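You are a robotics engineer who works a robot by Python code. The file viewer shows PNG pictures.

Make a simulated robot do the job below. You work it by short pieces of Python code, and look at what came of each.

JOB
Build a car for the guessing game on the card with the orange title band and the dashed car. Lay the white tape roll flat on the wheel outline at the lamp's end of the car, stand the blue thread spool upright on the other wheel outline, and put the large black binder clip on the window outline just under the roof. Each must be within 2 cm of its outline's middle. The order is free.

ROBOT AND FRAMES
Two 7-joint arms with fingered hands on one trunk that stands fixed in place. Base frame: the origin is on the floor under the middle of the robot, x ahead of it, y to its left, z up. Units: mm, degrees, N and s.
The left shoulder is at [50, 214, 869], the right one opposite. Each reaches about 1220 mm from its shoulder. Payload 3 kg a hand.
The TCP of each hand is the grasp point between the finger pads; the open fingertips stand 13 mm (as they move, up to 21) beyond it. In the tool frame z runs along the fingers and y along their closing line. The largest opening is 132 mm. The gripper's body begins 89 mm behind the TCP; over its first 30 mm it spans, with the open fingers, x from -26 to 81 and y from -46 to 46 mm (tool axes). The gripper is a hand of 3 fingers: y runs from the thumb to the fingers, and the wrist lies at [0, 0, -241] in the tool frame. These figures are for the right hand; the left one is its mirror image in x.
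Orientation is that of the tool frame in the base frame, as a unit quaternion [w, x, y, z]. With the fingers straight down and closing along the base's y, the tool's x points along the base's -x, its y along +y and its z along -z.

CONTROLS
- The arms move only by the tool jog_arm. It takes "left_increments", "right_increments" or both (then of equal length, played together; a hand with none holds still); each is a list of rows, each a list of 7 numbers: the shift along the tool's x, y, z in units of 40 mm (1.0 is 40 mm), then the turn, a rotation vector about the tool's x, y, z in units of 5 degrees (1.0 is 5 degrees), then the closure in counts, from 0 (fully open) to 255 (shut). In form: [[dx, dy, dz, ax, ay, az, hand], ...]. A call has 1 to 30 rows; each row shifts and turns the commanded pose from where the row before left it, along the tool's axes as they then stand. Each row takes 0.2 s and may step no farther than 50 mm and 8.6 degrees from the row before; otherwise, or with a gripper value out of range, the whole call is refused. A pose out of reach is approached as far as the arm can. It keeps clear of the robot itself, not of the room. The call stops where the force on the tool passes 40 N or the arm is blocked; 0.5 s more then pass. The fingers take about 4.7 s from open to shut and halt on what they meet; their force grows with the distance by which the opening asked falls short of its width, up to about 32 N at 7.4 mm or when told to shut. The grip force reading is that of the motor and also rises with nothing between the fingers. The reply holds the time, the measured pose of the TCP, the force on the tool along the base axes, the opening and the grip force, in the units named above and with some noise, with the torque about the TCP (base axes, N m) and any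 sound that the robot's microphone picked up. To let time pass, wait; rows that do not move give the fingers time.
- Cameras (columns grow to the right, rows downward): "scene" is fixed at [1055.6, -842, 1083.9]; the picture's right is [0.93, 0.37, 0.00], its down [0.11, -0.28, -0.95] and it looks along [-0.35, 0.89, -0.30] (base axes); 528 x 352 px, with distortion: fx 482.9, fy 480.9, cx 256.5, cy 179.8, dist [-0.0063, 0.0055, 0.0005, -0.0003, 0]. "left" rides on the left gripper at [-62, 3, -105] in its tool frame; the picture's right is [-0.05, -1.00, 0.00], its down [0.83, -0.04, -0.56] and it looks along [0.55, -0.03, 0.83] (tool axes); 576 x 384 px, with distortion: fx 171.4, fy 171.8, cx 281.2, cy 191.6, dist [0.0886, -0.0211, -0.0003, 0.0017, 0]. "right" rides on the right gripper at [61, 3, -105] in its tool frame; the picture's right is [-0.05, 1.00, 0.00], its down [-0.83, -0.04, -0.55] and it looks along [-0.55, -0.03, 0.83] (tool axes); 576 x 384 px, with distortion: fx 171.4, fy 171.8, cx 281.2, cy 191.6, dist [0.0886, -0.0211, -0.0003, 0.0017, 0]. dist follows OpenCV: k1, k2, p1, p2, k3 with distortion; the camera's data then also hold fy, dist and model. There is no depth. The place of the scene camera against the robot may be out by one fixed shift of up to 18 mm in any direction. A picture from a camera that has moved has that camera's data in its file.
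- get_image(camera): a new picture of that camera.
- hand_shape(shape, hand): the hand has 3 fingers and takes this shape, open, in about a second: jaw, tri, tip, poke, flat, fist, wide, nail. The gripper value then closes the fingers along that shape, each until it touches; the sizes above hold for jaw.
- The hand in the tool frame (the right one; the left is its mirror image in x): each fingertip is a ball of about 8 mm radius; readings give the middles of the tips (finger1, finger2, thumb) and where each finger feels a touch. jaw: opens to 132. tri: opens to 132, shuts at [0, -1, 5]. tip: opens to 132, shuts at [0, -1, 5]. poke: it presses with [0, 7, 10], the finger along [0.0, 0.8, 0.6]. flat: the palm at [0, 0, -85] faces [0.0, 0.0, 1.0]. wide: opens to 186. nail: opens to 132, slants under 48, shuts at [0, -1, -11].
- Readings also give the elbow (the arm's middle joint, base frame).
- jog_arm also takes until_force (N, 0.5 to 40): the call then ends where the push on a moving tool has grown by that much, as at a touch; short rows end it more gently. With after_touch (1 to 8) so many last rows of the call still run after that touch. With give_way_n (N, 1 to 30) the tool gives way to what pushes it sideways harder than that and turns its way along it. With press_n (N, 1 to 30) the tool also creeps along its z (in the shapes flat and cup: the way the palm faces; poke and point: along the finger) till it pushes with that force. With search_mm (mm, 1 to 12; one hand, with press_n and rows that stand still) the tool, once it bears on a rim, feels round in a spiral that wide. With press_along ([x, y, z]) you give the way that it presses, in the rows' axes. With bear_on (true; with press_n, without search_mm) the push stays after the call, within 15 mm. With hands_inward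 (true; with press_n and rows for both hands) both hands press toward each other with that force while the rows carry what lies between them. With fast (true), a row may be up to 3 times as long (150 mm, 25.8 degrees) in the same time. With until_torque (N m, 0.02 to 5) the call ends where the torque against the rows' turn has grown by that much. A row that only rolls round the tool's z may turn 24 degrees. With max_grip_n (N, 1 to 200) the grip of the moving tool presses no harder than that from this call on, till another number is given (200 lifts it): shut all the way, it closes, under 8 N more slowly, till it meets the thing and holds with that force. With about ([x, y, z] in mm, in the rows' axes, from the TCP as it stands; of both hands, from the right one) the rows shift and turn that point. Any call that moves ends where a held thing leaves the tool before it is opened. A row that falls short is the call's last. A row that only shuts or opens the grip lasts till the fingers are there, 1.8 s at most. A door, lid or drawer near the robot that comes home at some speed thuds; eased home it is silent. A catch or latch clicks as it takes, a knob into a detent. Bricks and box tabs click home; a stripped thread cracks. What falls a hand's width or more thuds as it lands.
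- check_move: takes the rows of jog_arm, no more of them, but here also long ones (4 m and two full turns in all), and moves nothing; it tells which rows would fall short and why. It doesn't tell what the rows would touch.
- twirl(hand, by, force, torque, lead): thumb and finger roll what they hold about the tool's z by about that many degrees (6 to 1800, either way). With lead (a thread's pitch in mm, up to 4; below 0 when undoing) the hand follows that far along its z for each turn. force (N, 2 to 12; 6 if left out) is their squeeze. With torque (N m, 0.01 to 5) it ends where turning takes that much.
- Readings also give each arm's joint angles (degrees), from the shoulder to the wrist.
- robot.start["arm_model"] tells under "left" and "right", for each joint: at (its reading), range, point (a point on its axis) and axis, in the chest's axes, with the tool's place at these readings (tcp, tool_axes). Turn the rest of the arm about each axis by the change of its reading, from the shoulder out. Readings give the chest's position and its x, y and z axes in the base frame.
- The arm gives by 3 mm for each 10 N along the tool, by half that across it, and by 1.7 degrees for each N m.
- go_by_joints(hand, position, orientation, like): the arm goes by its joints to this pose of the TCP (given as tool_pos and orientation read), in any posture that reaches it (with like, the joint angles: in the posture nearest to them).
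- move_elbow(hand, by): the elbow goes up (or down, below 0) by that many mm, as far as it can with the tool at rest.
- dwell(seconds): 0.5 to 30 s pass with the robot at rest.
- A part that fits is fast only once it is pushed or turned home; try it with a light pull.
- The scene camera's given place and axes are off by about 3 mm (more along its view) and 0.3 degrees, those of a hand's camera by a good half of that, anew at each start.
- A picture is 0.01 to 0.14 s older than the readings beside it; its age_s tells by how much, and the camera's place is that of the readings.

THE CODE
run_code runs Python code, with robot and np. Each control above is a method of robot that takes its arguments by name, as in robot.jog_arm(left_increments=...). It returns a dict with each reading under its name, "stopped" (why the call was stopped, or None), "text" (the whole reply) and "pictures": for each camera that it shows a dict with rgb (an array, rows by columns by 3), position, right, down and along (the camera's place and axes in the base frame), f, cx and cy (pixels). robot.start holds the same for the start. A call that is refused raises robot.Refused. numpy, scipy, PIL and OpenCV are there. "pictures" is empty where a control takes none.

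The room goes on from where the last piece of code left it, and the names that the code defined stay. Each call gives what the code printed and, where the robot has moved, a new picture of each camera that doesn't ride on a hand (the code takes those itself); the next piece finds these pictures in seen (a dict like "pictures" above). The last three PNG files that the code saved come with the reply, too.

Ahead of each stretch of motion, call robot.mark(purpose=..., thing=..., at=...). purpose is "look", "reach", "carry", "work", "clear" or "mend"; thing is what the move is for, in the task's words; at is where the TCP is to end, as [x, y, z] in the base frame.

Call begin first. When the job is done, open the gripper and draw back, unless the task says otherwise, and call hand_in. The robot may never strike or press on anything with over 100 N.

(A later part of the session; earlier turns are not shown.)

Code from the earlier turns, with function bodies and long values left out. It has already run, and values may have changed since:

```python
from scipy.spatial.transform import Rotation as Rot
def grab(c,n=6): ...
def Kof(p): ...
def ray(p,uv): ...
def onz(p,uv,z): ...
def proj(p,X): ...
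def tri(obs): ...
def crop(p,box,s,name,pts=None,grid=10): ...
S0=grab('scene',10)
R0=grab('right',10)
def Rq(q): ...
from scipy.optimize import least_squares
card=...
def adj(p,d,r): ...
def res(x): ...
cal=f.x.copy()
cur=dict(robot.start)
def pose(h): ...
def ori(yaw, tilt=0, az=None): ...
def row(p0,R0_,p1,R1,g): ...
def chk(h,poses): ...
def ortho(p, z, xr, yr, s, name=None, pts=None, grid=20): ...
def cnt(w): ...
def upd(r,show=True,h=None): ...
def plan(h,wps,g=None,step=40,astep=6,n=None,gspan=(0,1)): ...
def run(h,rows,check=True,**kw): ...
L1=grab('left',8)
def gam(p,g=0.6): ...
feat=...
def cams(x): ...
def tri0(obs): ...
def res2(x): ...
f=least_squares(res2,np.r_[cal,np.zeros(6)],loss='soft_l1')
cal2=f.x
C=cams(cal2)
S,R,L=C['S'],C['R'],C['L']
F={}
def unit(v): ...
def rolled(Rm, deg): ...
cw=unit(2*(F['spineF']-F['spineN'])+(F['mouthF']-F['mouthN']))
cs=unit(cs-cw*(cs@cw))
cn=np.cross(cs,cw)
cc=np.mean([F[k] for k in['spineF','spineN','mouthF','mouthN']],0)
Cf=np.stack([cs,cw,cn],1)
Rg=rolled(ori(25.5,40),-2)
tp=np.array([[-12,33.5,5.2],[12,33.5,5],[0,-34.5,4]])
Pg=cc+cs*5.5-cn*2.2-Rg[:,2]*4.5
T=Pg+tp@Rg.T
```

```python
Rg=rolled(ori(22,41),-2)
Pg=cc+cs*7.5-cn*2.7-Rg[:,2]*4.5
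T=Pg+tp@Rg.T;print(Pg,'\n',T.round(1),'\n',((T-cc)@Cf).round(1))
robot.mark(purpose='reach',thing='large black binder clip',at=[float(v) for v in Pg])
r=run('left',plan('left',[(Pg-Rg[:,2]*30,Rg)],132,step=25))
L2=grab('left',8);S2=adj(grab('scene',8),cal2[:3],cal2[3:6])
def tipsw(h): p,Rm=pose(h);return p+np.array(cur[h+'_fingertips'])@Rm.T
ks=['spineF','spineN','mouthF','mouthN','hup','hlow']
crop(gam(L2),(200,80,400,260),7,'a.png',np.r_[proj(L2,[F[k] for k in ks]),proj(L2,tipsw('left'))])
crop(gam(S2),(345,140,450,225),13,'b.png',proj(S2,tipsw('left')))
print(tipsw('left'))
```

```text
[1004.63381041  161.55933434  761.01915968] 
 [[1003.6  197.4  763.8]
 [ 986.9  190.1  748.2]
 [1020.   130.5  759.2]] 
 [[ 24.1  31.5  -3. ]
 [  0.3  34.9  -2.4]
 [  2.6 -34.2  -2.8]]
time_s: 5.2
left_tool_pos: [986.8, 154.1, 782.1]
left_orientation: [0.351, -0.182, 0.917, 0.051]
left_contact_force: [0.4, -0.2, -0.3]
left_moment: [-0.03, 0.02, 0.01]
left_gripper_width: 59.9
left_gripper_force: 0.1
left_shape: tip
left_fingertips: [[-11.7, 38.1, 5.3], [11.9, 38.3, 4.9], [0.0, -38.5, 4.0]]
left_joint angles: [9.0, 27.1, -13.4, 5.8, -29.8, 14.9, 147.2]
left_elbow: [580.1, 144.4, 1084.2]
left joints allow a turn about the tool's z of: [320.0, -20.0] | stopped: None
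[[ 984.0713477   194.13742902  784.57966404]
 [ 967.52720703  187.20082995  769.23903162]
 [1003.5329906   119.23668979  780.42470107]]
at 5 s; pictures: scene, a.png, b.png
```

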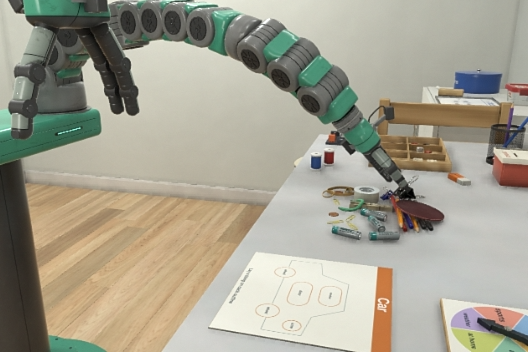

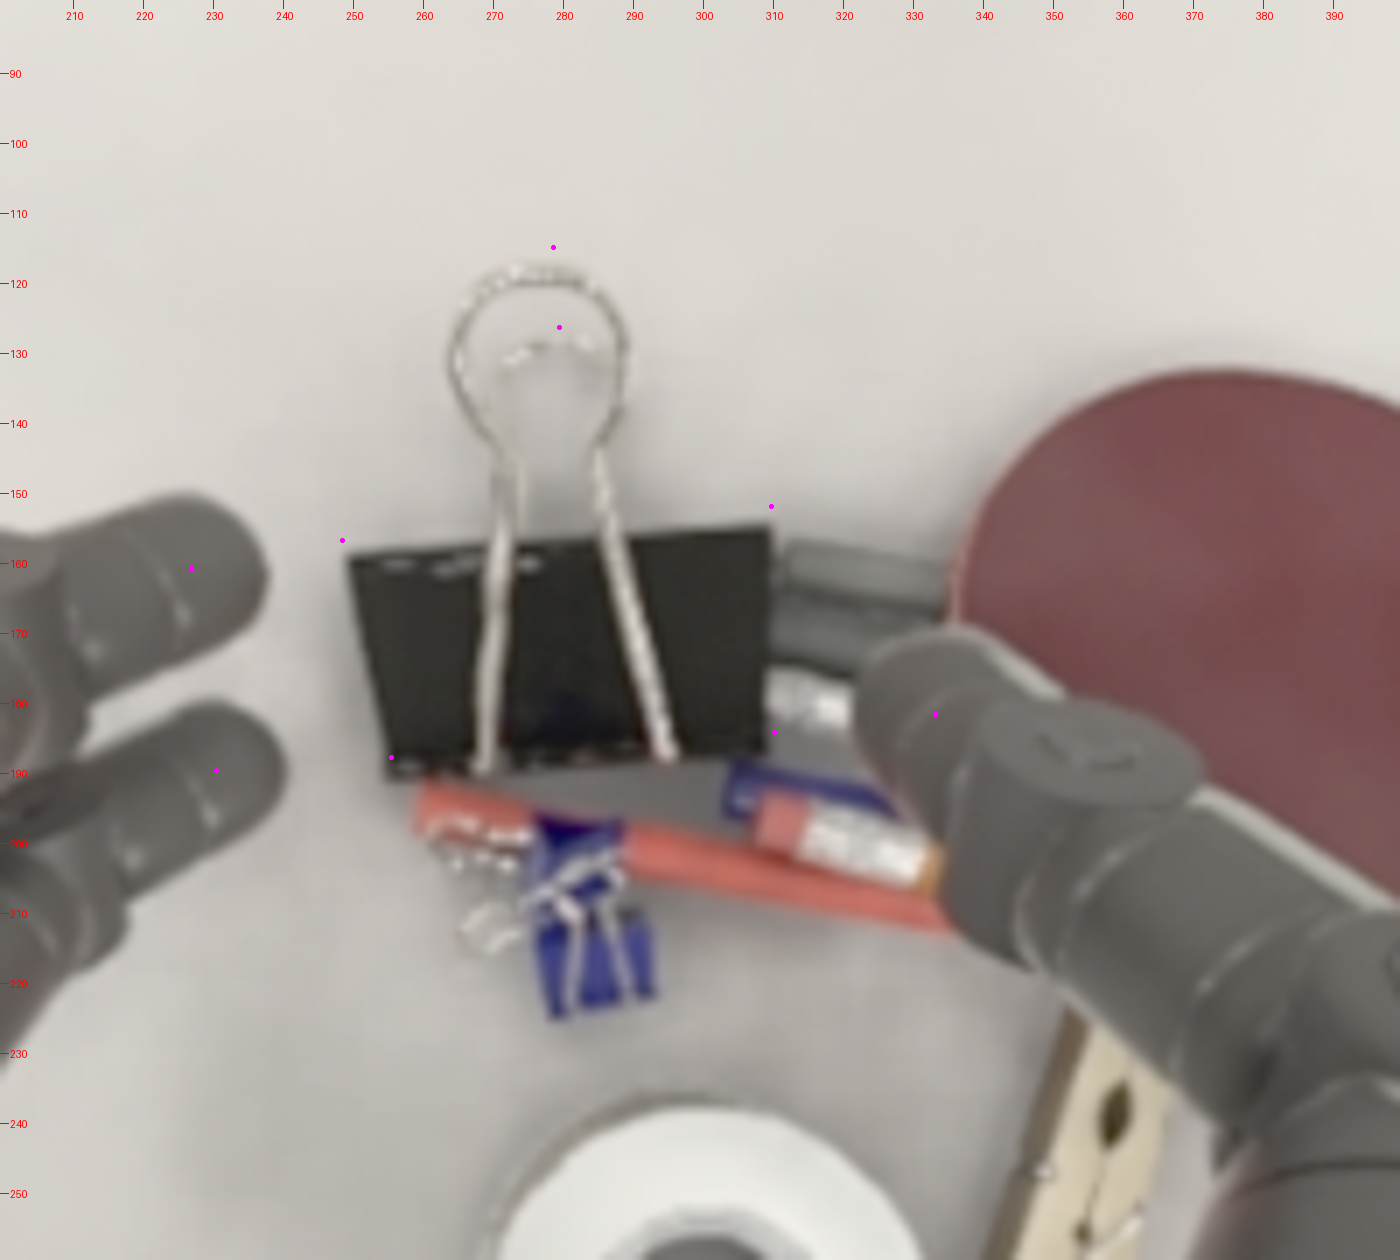

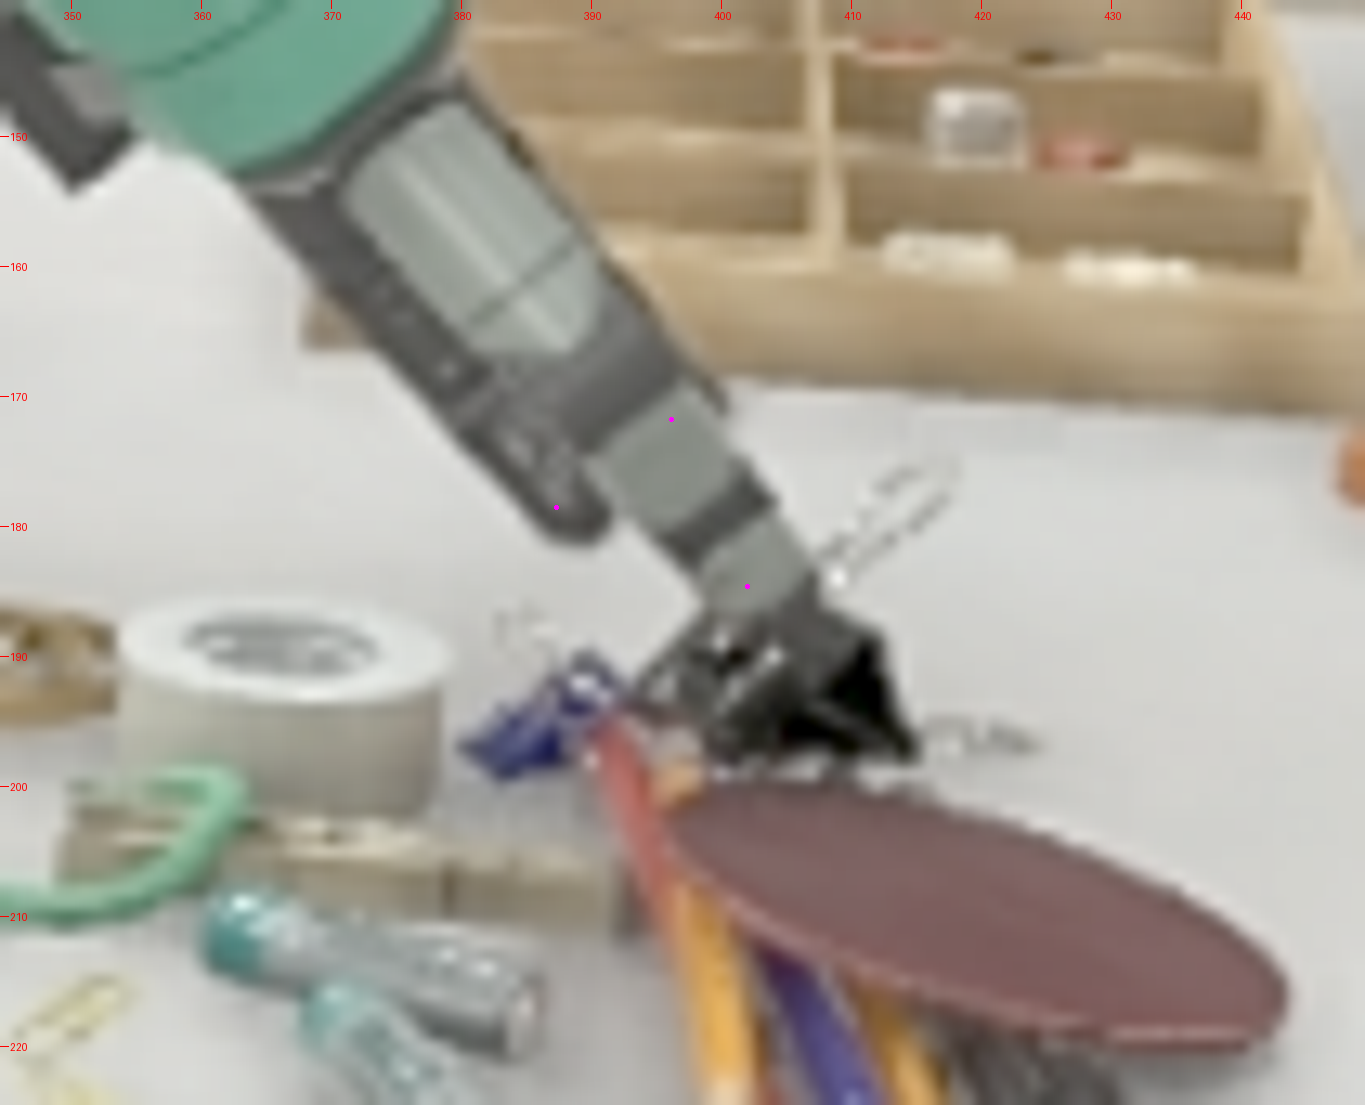

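```python
r=robot.get_image(camera='left');print(r['text'])
p,Rm=pose('left');print(Rm.T@(L2['position']-p),Rm.T@L2['along'],Rm.T@(r['pictures']['left']['position']-p))
o2={'spineF':(248.7,158.5),'spineN':(309.8,154.3),'mouthF':(254.5,191.3),'mouthN':(309.3,187.3),'hup':(276,118.5),'hlow':(279,128.8)}
F2={}
for k,uv in o2.items():
    F2[k]=onz(L2,uv,F[k][2]);print(k,F[k],F2[k].round(1),tri([(L1,feat[k]['L']),(L2,uv)]))
crop(L2,(0,0,576,384),3,'a.png',grid=50)
```

```text
taken
[ -62.66599961    2.77062657 -105.94463706] [ 0.55629343 -0.02684656  0.83051966] [ -62.66599961    2.77062657 -105.94463706]
spineF [998.9 188.  761.8] [997.6 187.1 761.8] (array([992.8, 182.6, 782.9]), [array([0.5, 0.6]), array([-0.7, -0.9])])
spineN [1022.5  143.   768. ] [1020.6  142.1  768. ] (array([1004.3,  144.7,  806.4]), [array([-0.4,  0.2]), array([ 0.6, -0.2])])
mouthF [979.9 174.7 739.8] [976.5 174.  739.8] (array([974.3, 170.9, 766.9]), [array([0.5, 0.2]), array([-0.6, -0.4])])
mouthN [1002.8  129.4  749.3] [999.8 129.  749.3] (array([993.8, 132.6, 774.1]), [array([-0.2,  0. ]), array([ 0.2, -0. ])])
hup [1029.3  175.3  787. ] [1026.   175.8  787. ] (array([1016.4,  172.1,  806.6]), [array([-0. ,  1.4]), array([ 0.3, -1.9])])
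hlow [1044.6  178.7  742.5] [1042.1  178.1  742.5] (array([1021.6,  171.8,  785.8]), [array([0.5, 1.2]), array([-0.5, -1.6])])
at 5 s; pictures: a.png
```

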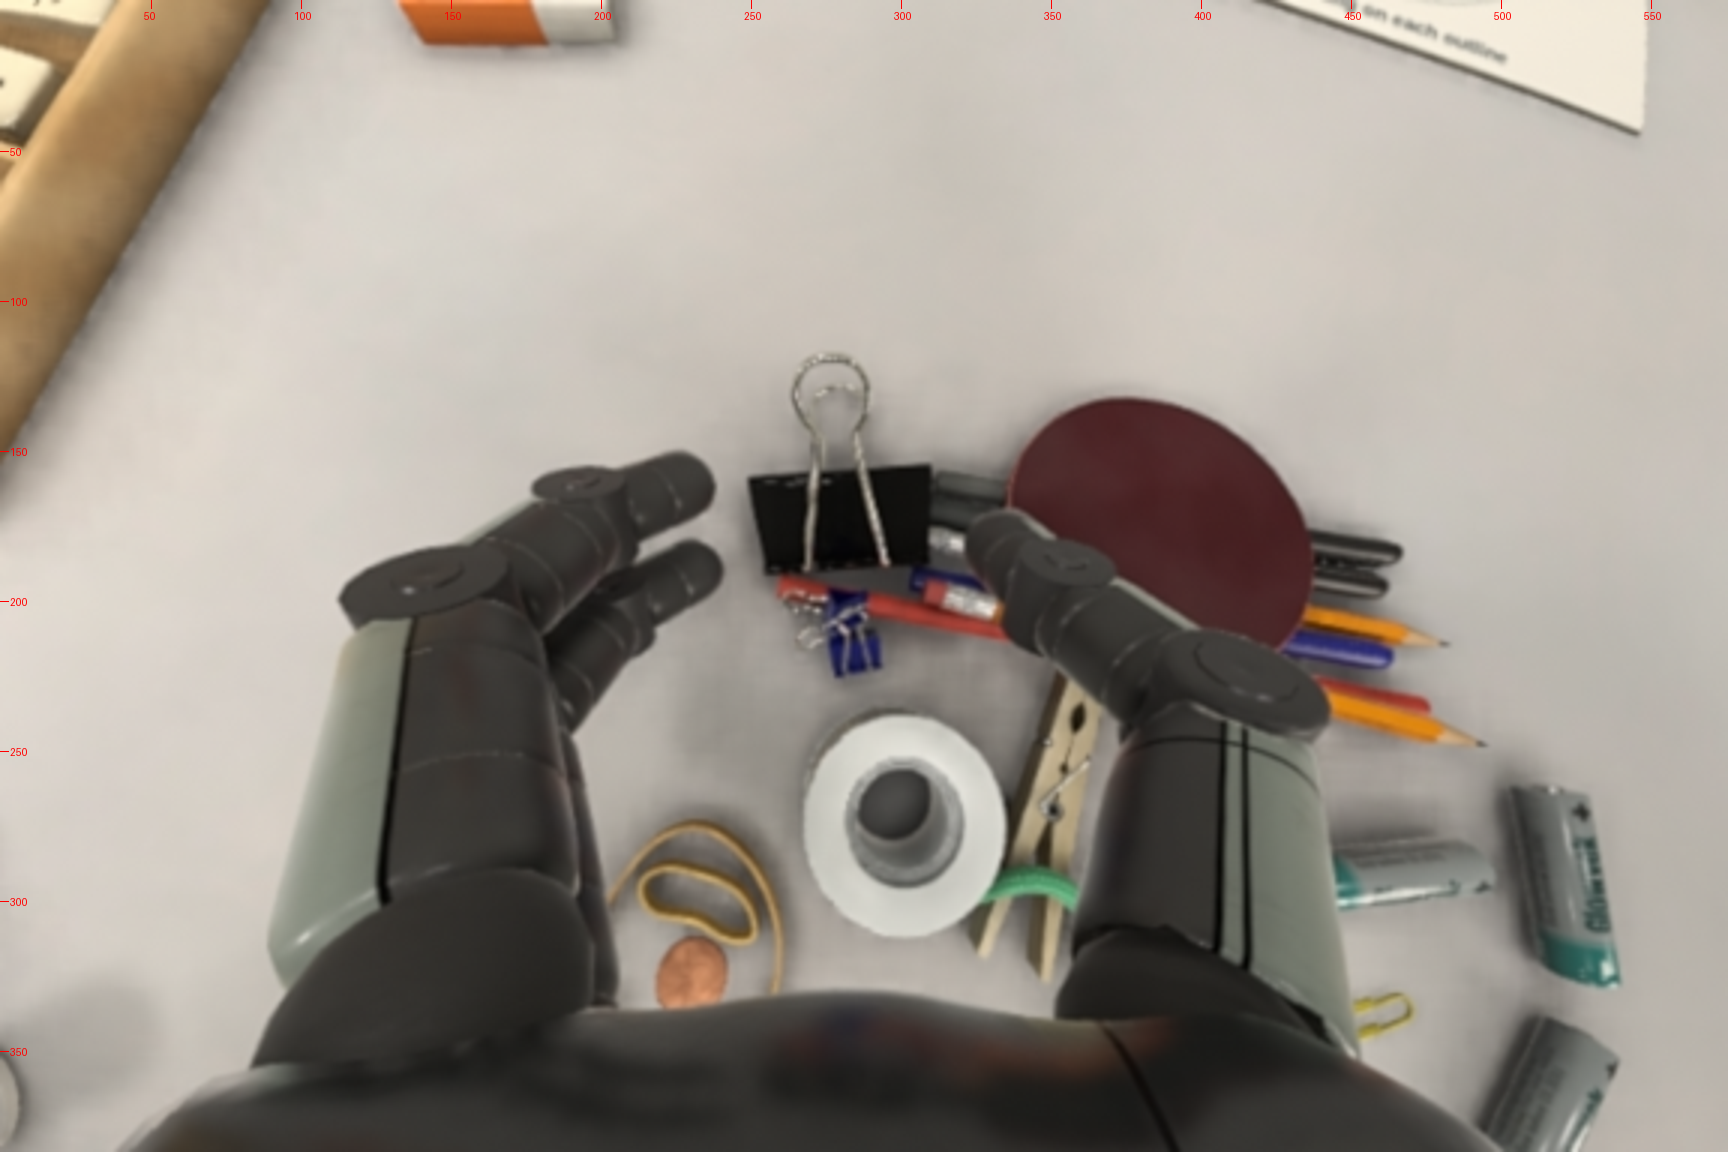

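```python
cc=np.mean([F2[k] for k in['spineF','spineN','mouthF','mouthN']],0)
Pg=cc+cs*7.3-cn*2.8-Rg[:,2]*4.5
robot.mark(purpose='reach',thing='large black binder clip',at=[float(v) for v in Pg]);print(Pg)
r=run('left',plan('left',[(Pg,Rg)],n=6),until_force=3)
L3=grab('left',4)
crop(gam(L3),(200,110,400,290),7,'a.png',np.r_[proj(L3,[F2[k] for k in ks]),proj(L3,tipsw('left'))])
crop(gam(grab('scene',6)),(345,140,450,225),13,'b.png',proj(S,tipsw('left')))
print(tipsw('left'),((tipsw('left')-cc)@Cf).round(1))
```

```text
[1002.16540071  160.78812177  760.81404698]
time_s: 6.8
left_tool_pos: [1001.6, 159.6, 762.7]
left_orientation: [0.345, -0.185, 0.919, 0.048]
left_contact_force: [-0.3, 0.3, -0.2]
left_moment: [-0.03, -0.01, 0.02]
left_gripper_width: 63.7
left_gripper_force: 0.0
left_shape: tip
left_fingertips: [[-11.8, 39.7, 4.6], [11.3, 39.8, 4.9], [-0.1, -40.5, 4.5]]
left_joint angles: [8.5, 29.3, -12.3, 3.2, -29.3, 16.1, 142.9]
left_elbow: [589.8, 150.4, 1050.0]
left joints allow a turn about the tool's z of: [310.0, -30.0] | stopped: None
[[ 997.80624828  201.01395869  765.34224774]
 [ 981.93315719  194.0826027   750.05462912]
 [1019.55344685  123.06051754  760.95358434]] [[ 24.9  36.6  -0.6]
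 [  2.   39.9  -0.4]
 [  2.1 -41.2  -1.4]]
at 7 s; pictures: scene, a.png, b.png
```

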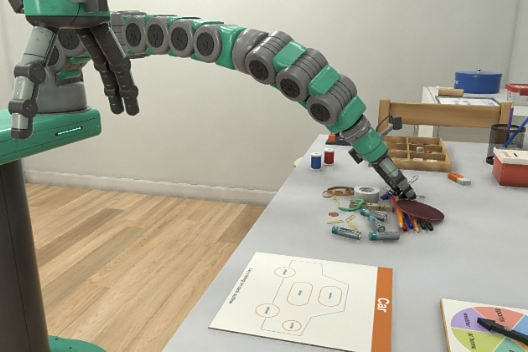

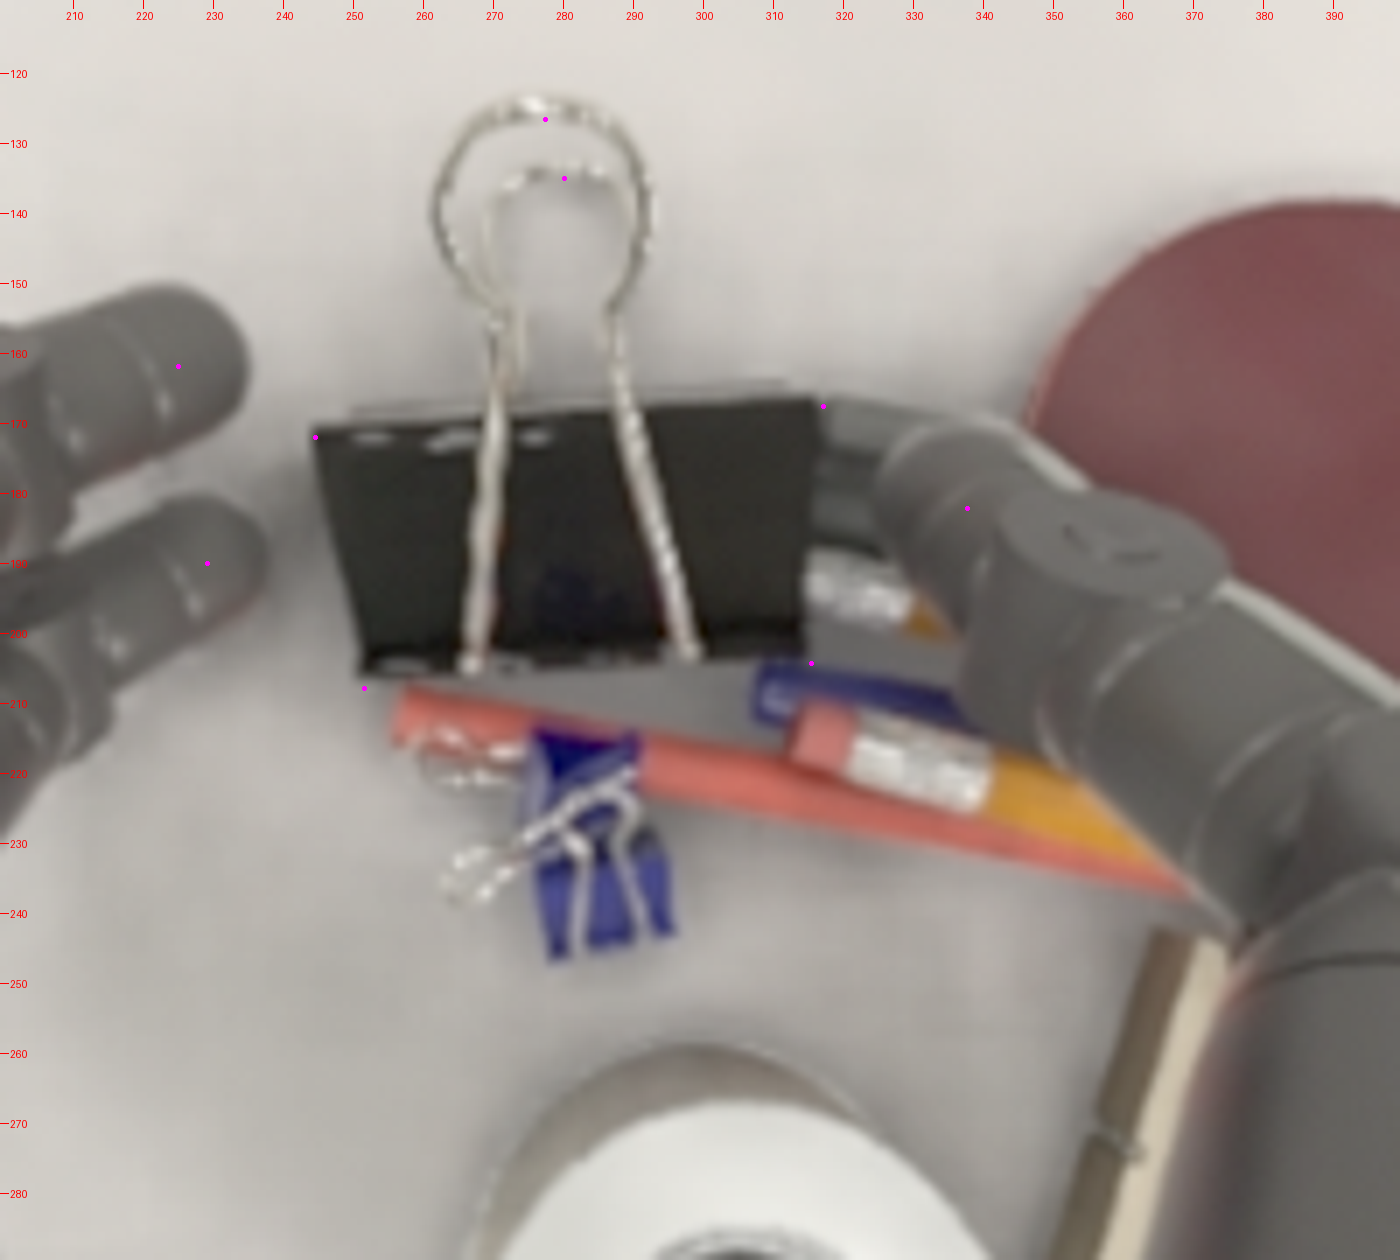

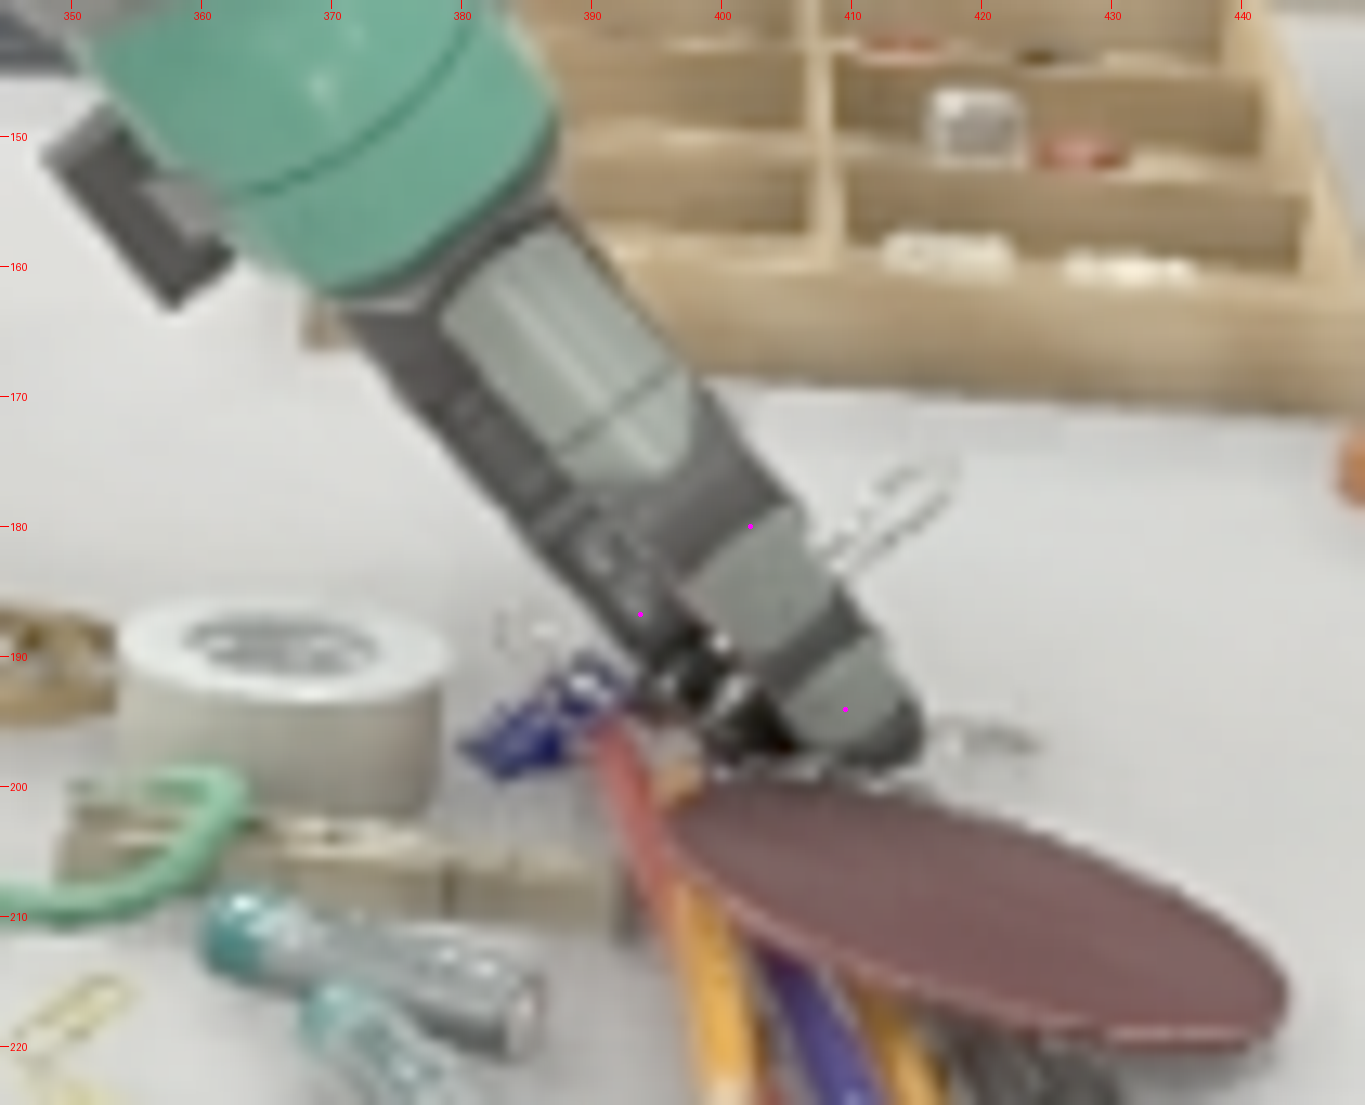

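```python
rows=[[0,0.012,0.035,0,0,0,136],[0,0.012,0.035,0,0,0,142]]+[[0,0,0,0,0,0,g] for g in (150,158,168,168)]
r=run('left',rows,max_grip_n=10)
L3=grab('left',4)
crop(gam(L3),(200,110,400,290),7,'a.png',np.r_[proj(L3,[F2[k] for k in ks]),proj(L3,tipsw('left'))])
crop(gam(grab('scene',6)),(345,140,450,225),13,'b.png',proj(S,tipsw('left')))
print(tipsw('left'),((tipsw('left')-cc)@Cf).round(1))
```

```text
time_s: 8.7
left_tool_pos: [1002.3, 163.3, 761.5]
left_orientation: [0.345, -0.184, 0.919, 0.049]
left_contact_force: [-0.9, 0.2, 2.8]
left_mean force: [-0.37, 0.5, 2.27]
left_moment: [0.1, 0.06, 0.02]
left_gripper_width: 39.7
left_gripper_force: 2.5
left_shape: tip
left_fingertips: [[-12.4, 25.7, 4.3], [12.2, 30.5, 5.2], [0.8, -26.0, 4.2]]
left_touch: [-, [14.2, 30.6, 8.1], [-0.1, -19.9, -1.1]]
left_joint angles: [8.4, 29.5, -12.2, 2.9, -29.5, 16.3, 142.4]
left_elbow: [590.8, 154.9, 1045.9]
left joints allow a turn about the tool's z of: [310.0, -30.0] | stopped: None
[[1003.9955546   191.84436817  765.38383066]
 [ 985.68714818  189.00262381  748.48008127]
 [1014.00615267  139.85375174  758.75784168]] [[ 24.8  25.7  -2.6]
 [  1.1  34.   -2.9]
 [  4.4 -23.6  -3. ]]
at 9 s; pictures: scene, a.png, b.png
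```

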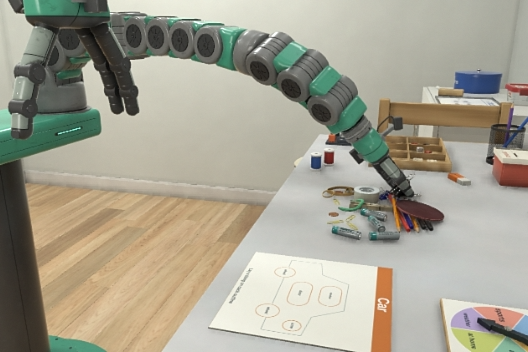

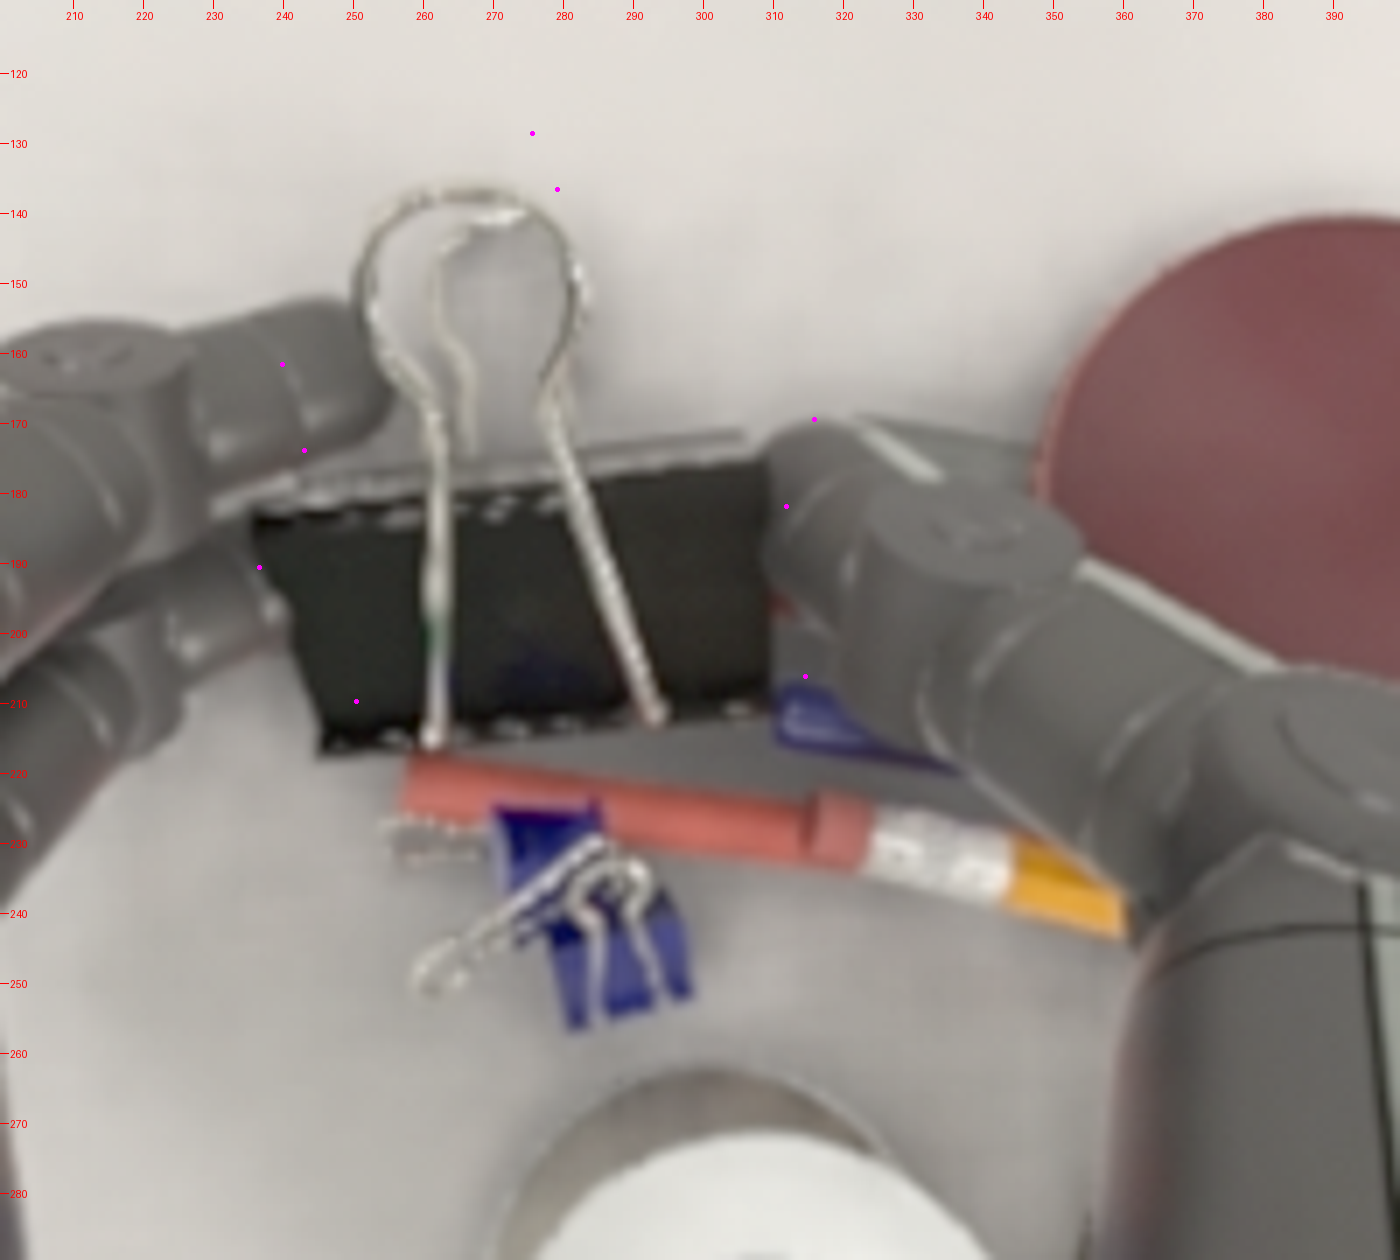

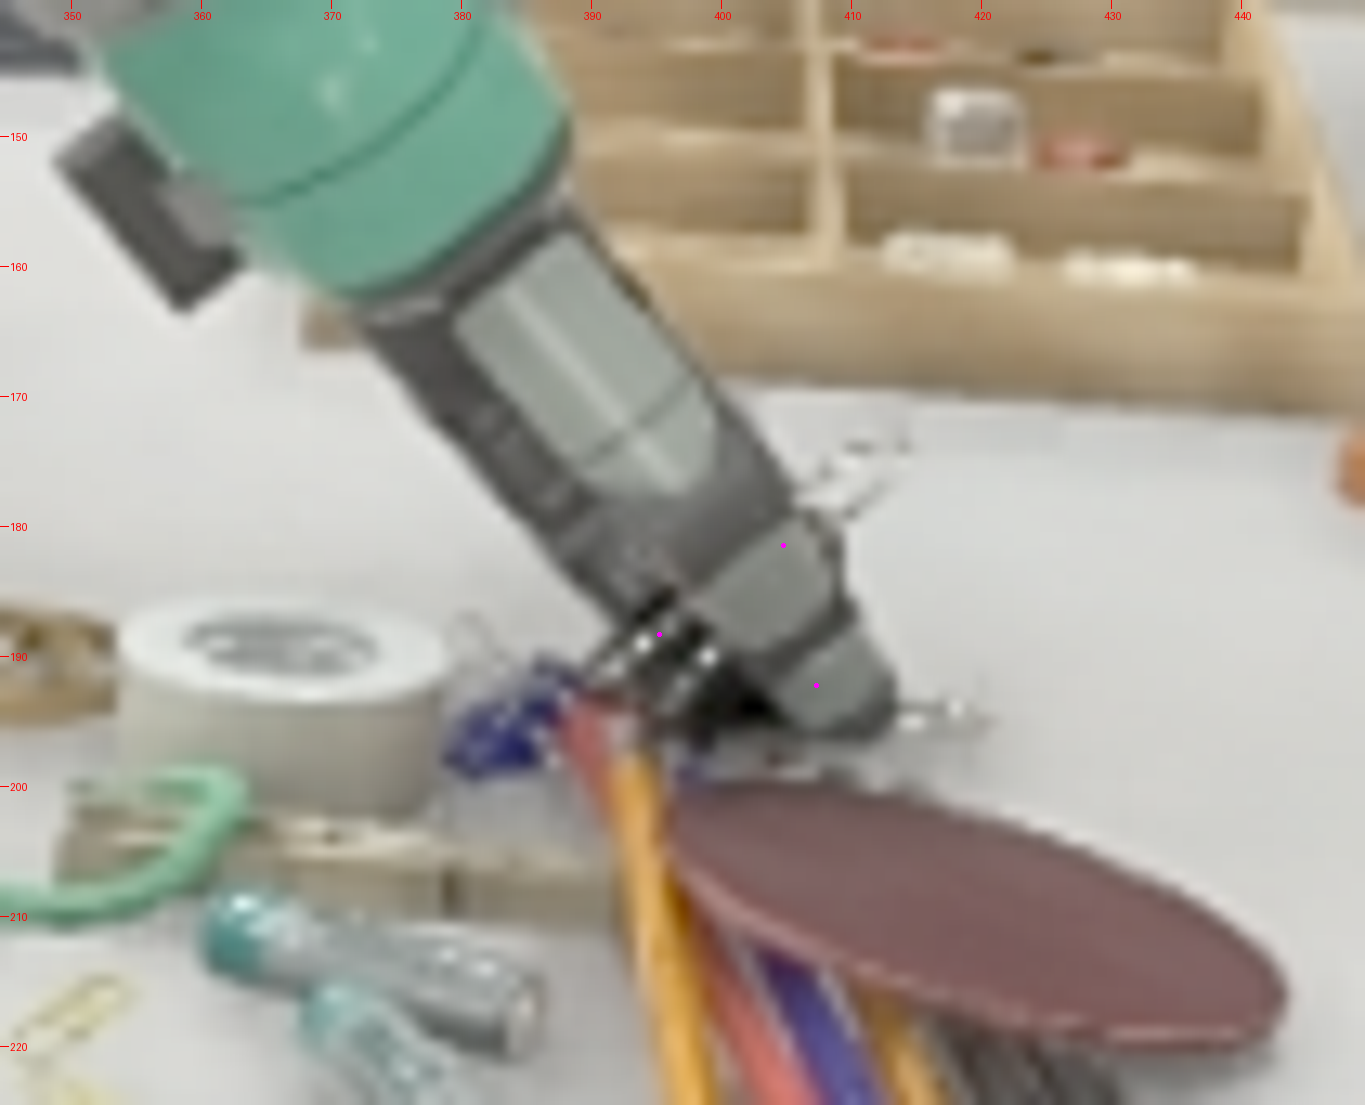

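```python
p,Rm=pose('left');up=Rm.T@np.array([0,0,1.])/40
rows=[[*map(float,up*0.6),0,0,0,180],[0,0,0,0,0,0,188],[0,0,0,0,0,0,188]]
r=run('left',rows,max_grip_n=8)
L3=grab('left',4)
crop(gam(L3),(200,110,400,290),7,'a.png',proj(L3,tipsw('left')))
```

```text
time_s: 10.0
left_tool_pos: [1002.1, 163.2, 761.7]
left_orientation: [0.345, -0.185, 0.919, 0.049]
left_contact_force: [0.3, -0.4, 2.1]
left_mean force: [-0.29, -0.15, 1.22]
left_moment: [0.05, 0.05, 0.06]
left_gripper_width: 36.8
left_gripper_force: 3.9
left_shape: tip
left_fingertips: [[-12.7, 23.9, 4.6], [12.2, 30.5, 5.2], [-0.5, -25.6, 3.8]]
left_touch: [-, [11.8, 31.0, 6.4], [0.8, -19.5, -1.4]]
left_joint angles: [8.4, 29.4, -12.2, 3.0, -29.4, 16.2, 142.5]
left_elbow: [590.9, 153.5, 1047.9]
left joints allow a turn about the tool's z of: [310.0, -30.0] | stopped: None
at 10 s; pictures: scene, a.png
```

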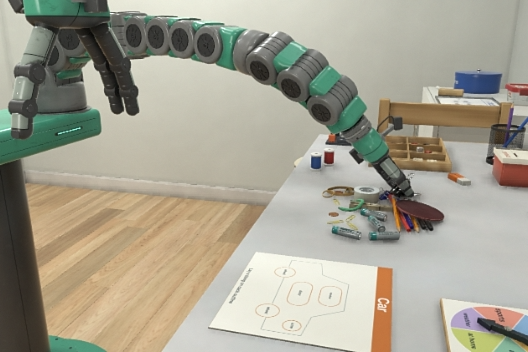

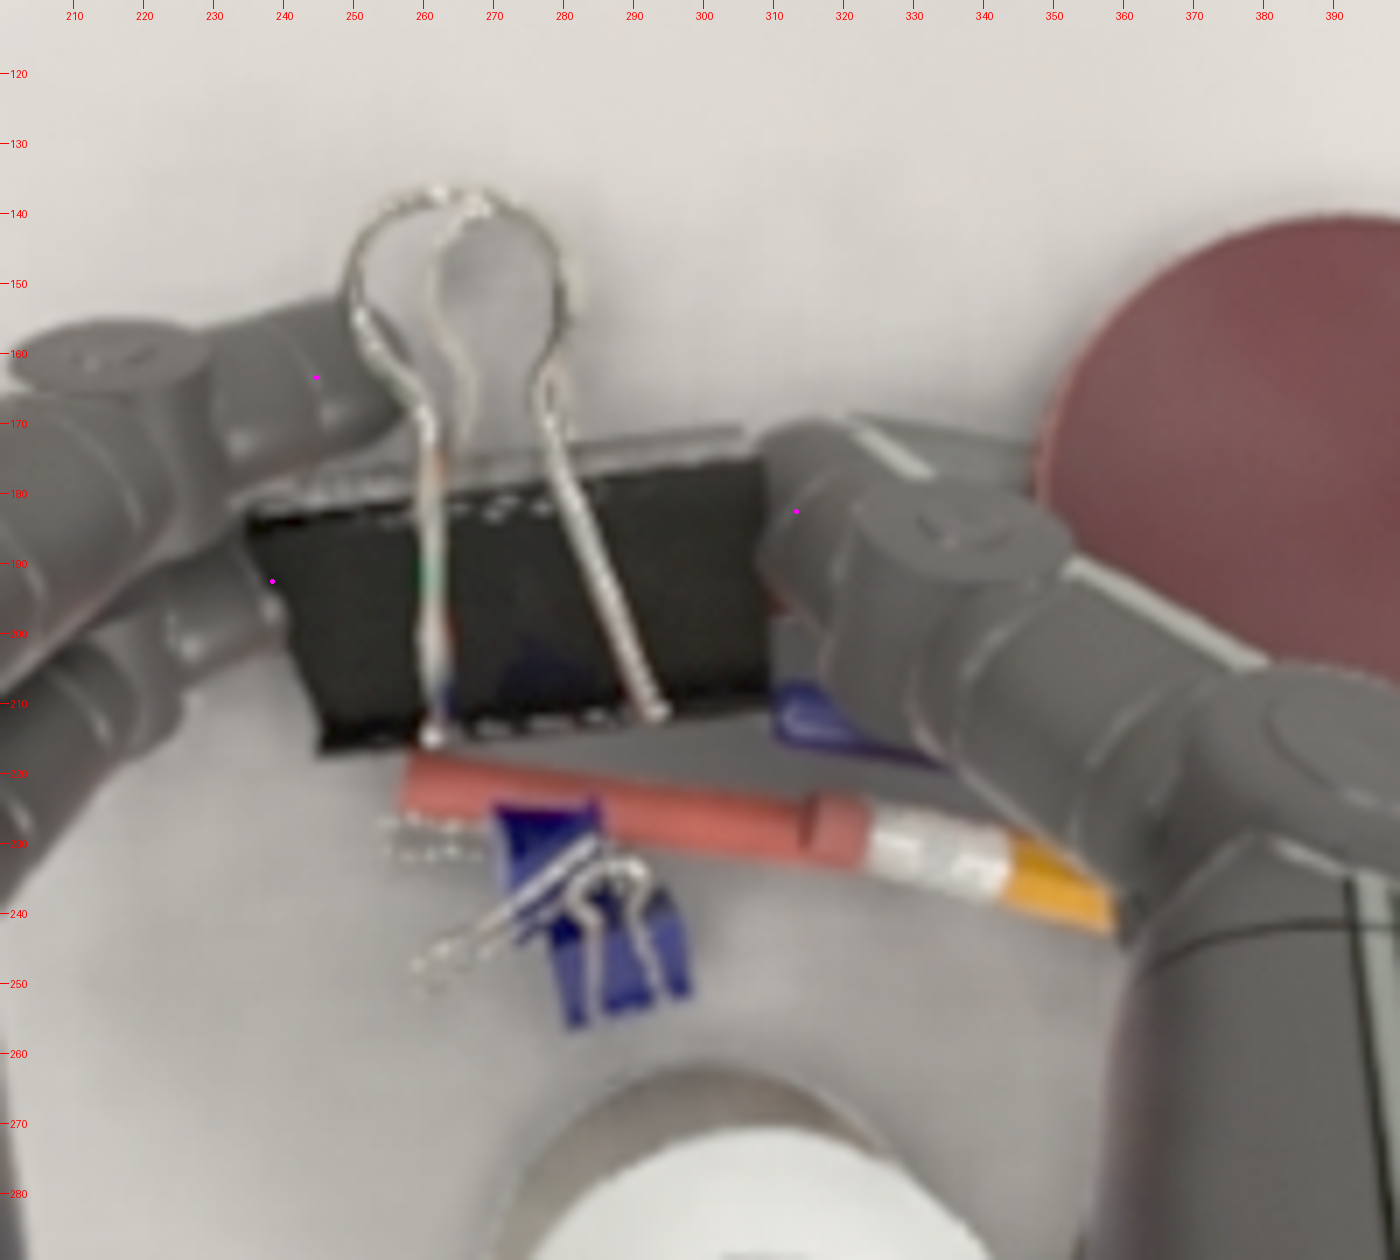

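```python
p,Rm=pose('left')
robot.mark(purpose='carry',thing='large black binder clip',at=[948.,-280.,761.])
r=run('left',plan('left',[(p+[1.5,2.5,9],Rm),(p+[1,2,50],Rm)],n=8))
L4=grab('left',4);S4=adj(grab('scene',6),cal2[:3],cal2[3:6])
crop(gam(L4),(180,90,460,300),5,'a.png',proj(L4,tipsw('left')))
crop(gam(S4),(335,130,450,240),11,'b.png',proj(S,tipsw('left')))
```

```text
time_s: 12.1
left_tool_pos: [1003.7, 165.2, 812.3]
left_orientation: [0.345, -0.185, 0.919, 0.048]
left_contact_force: [0.4, 0.0, -0.1]
left_moment: [-0.01, 0.01, 0.02]
left_gripper_width: 34.9
left_gripper_force: 2.7
left_shape: tip
left_fingertips: [[-12.4, 22.9, 5.0], [12.2, 30.5, 5.2], [-0.5, -25.6, 3.8]]
left_touch: [-, [10.9, 30.4, 2.4], [-0.3, -19.4, -0.6]]
left_joint angles: [8.5, 28.0, -12.1, 3.0, -25.7, 17.2, 139.5]
left_elbow: [588.5, 153.4, 1084.6]
left joints allow a turn about the tool's z of: [310.0, -30.0] | stopped: None
at 12 s; pictures: scene, a.png, b.png
```

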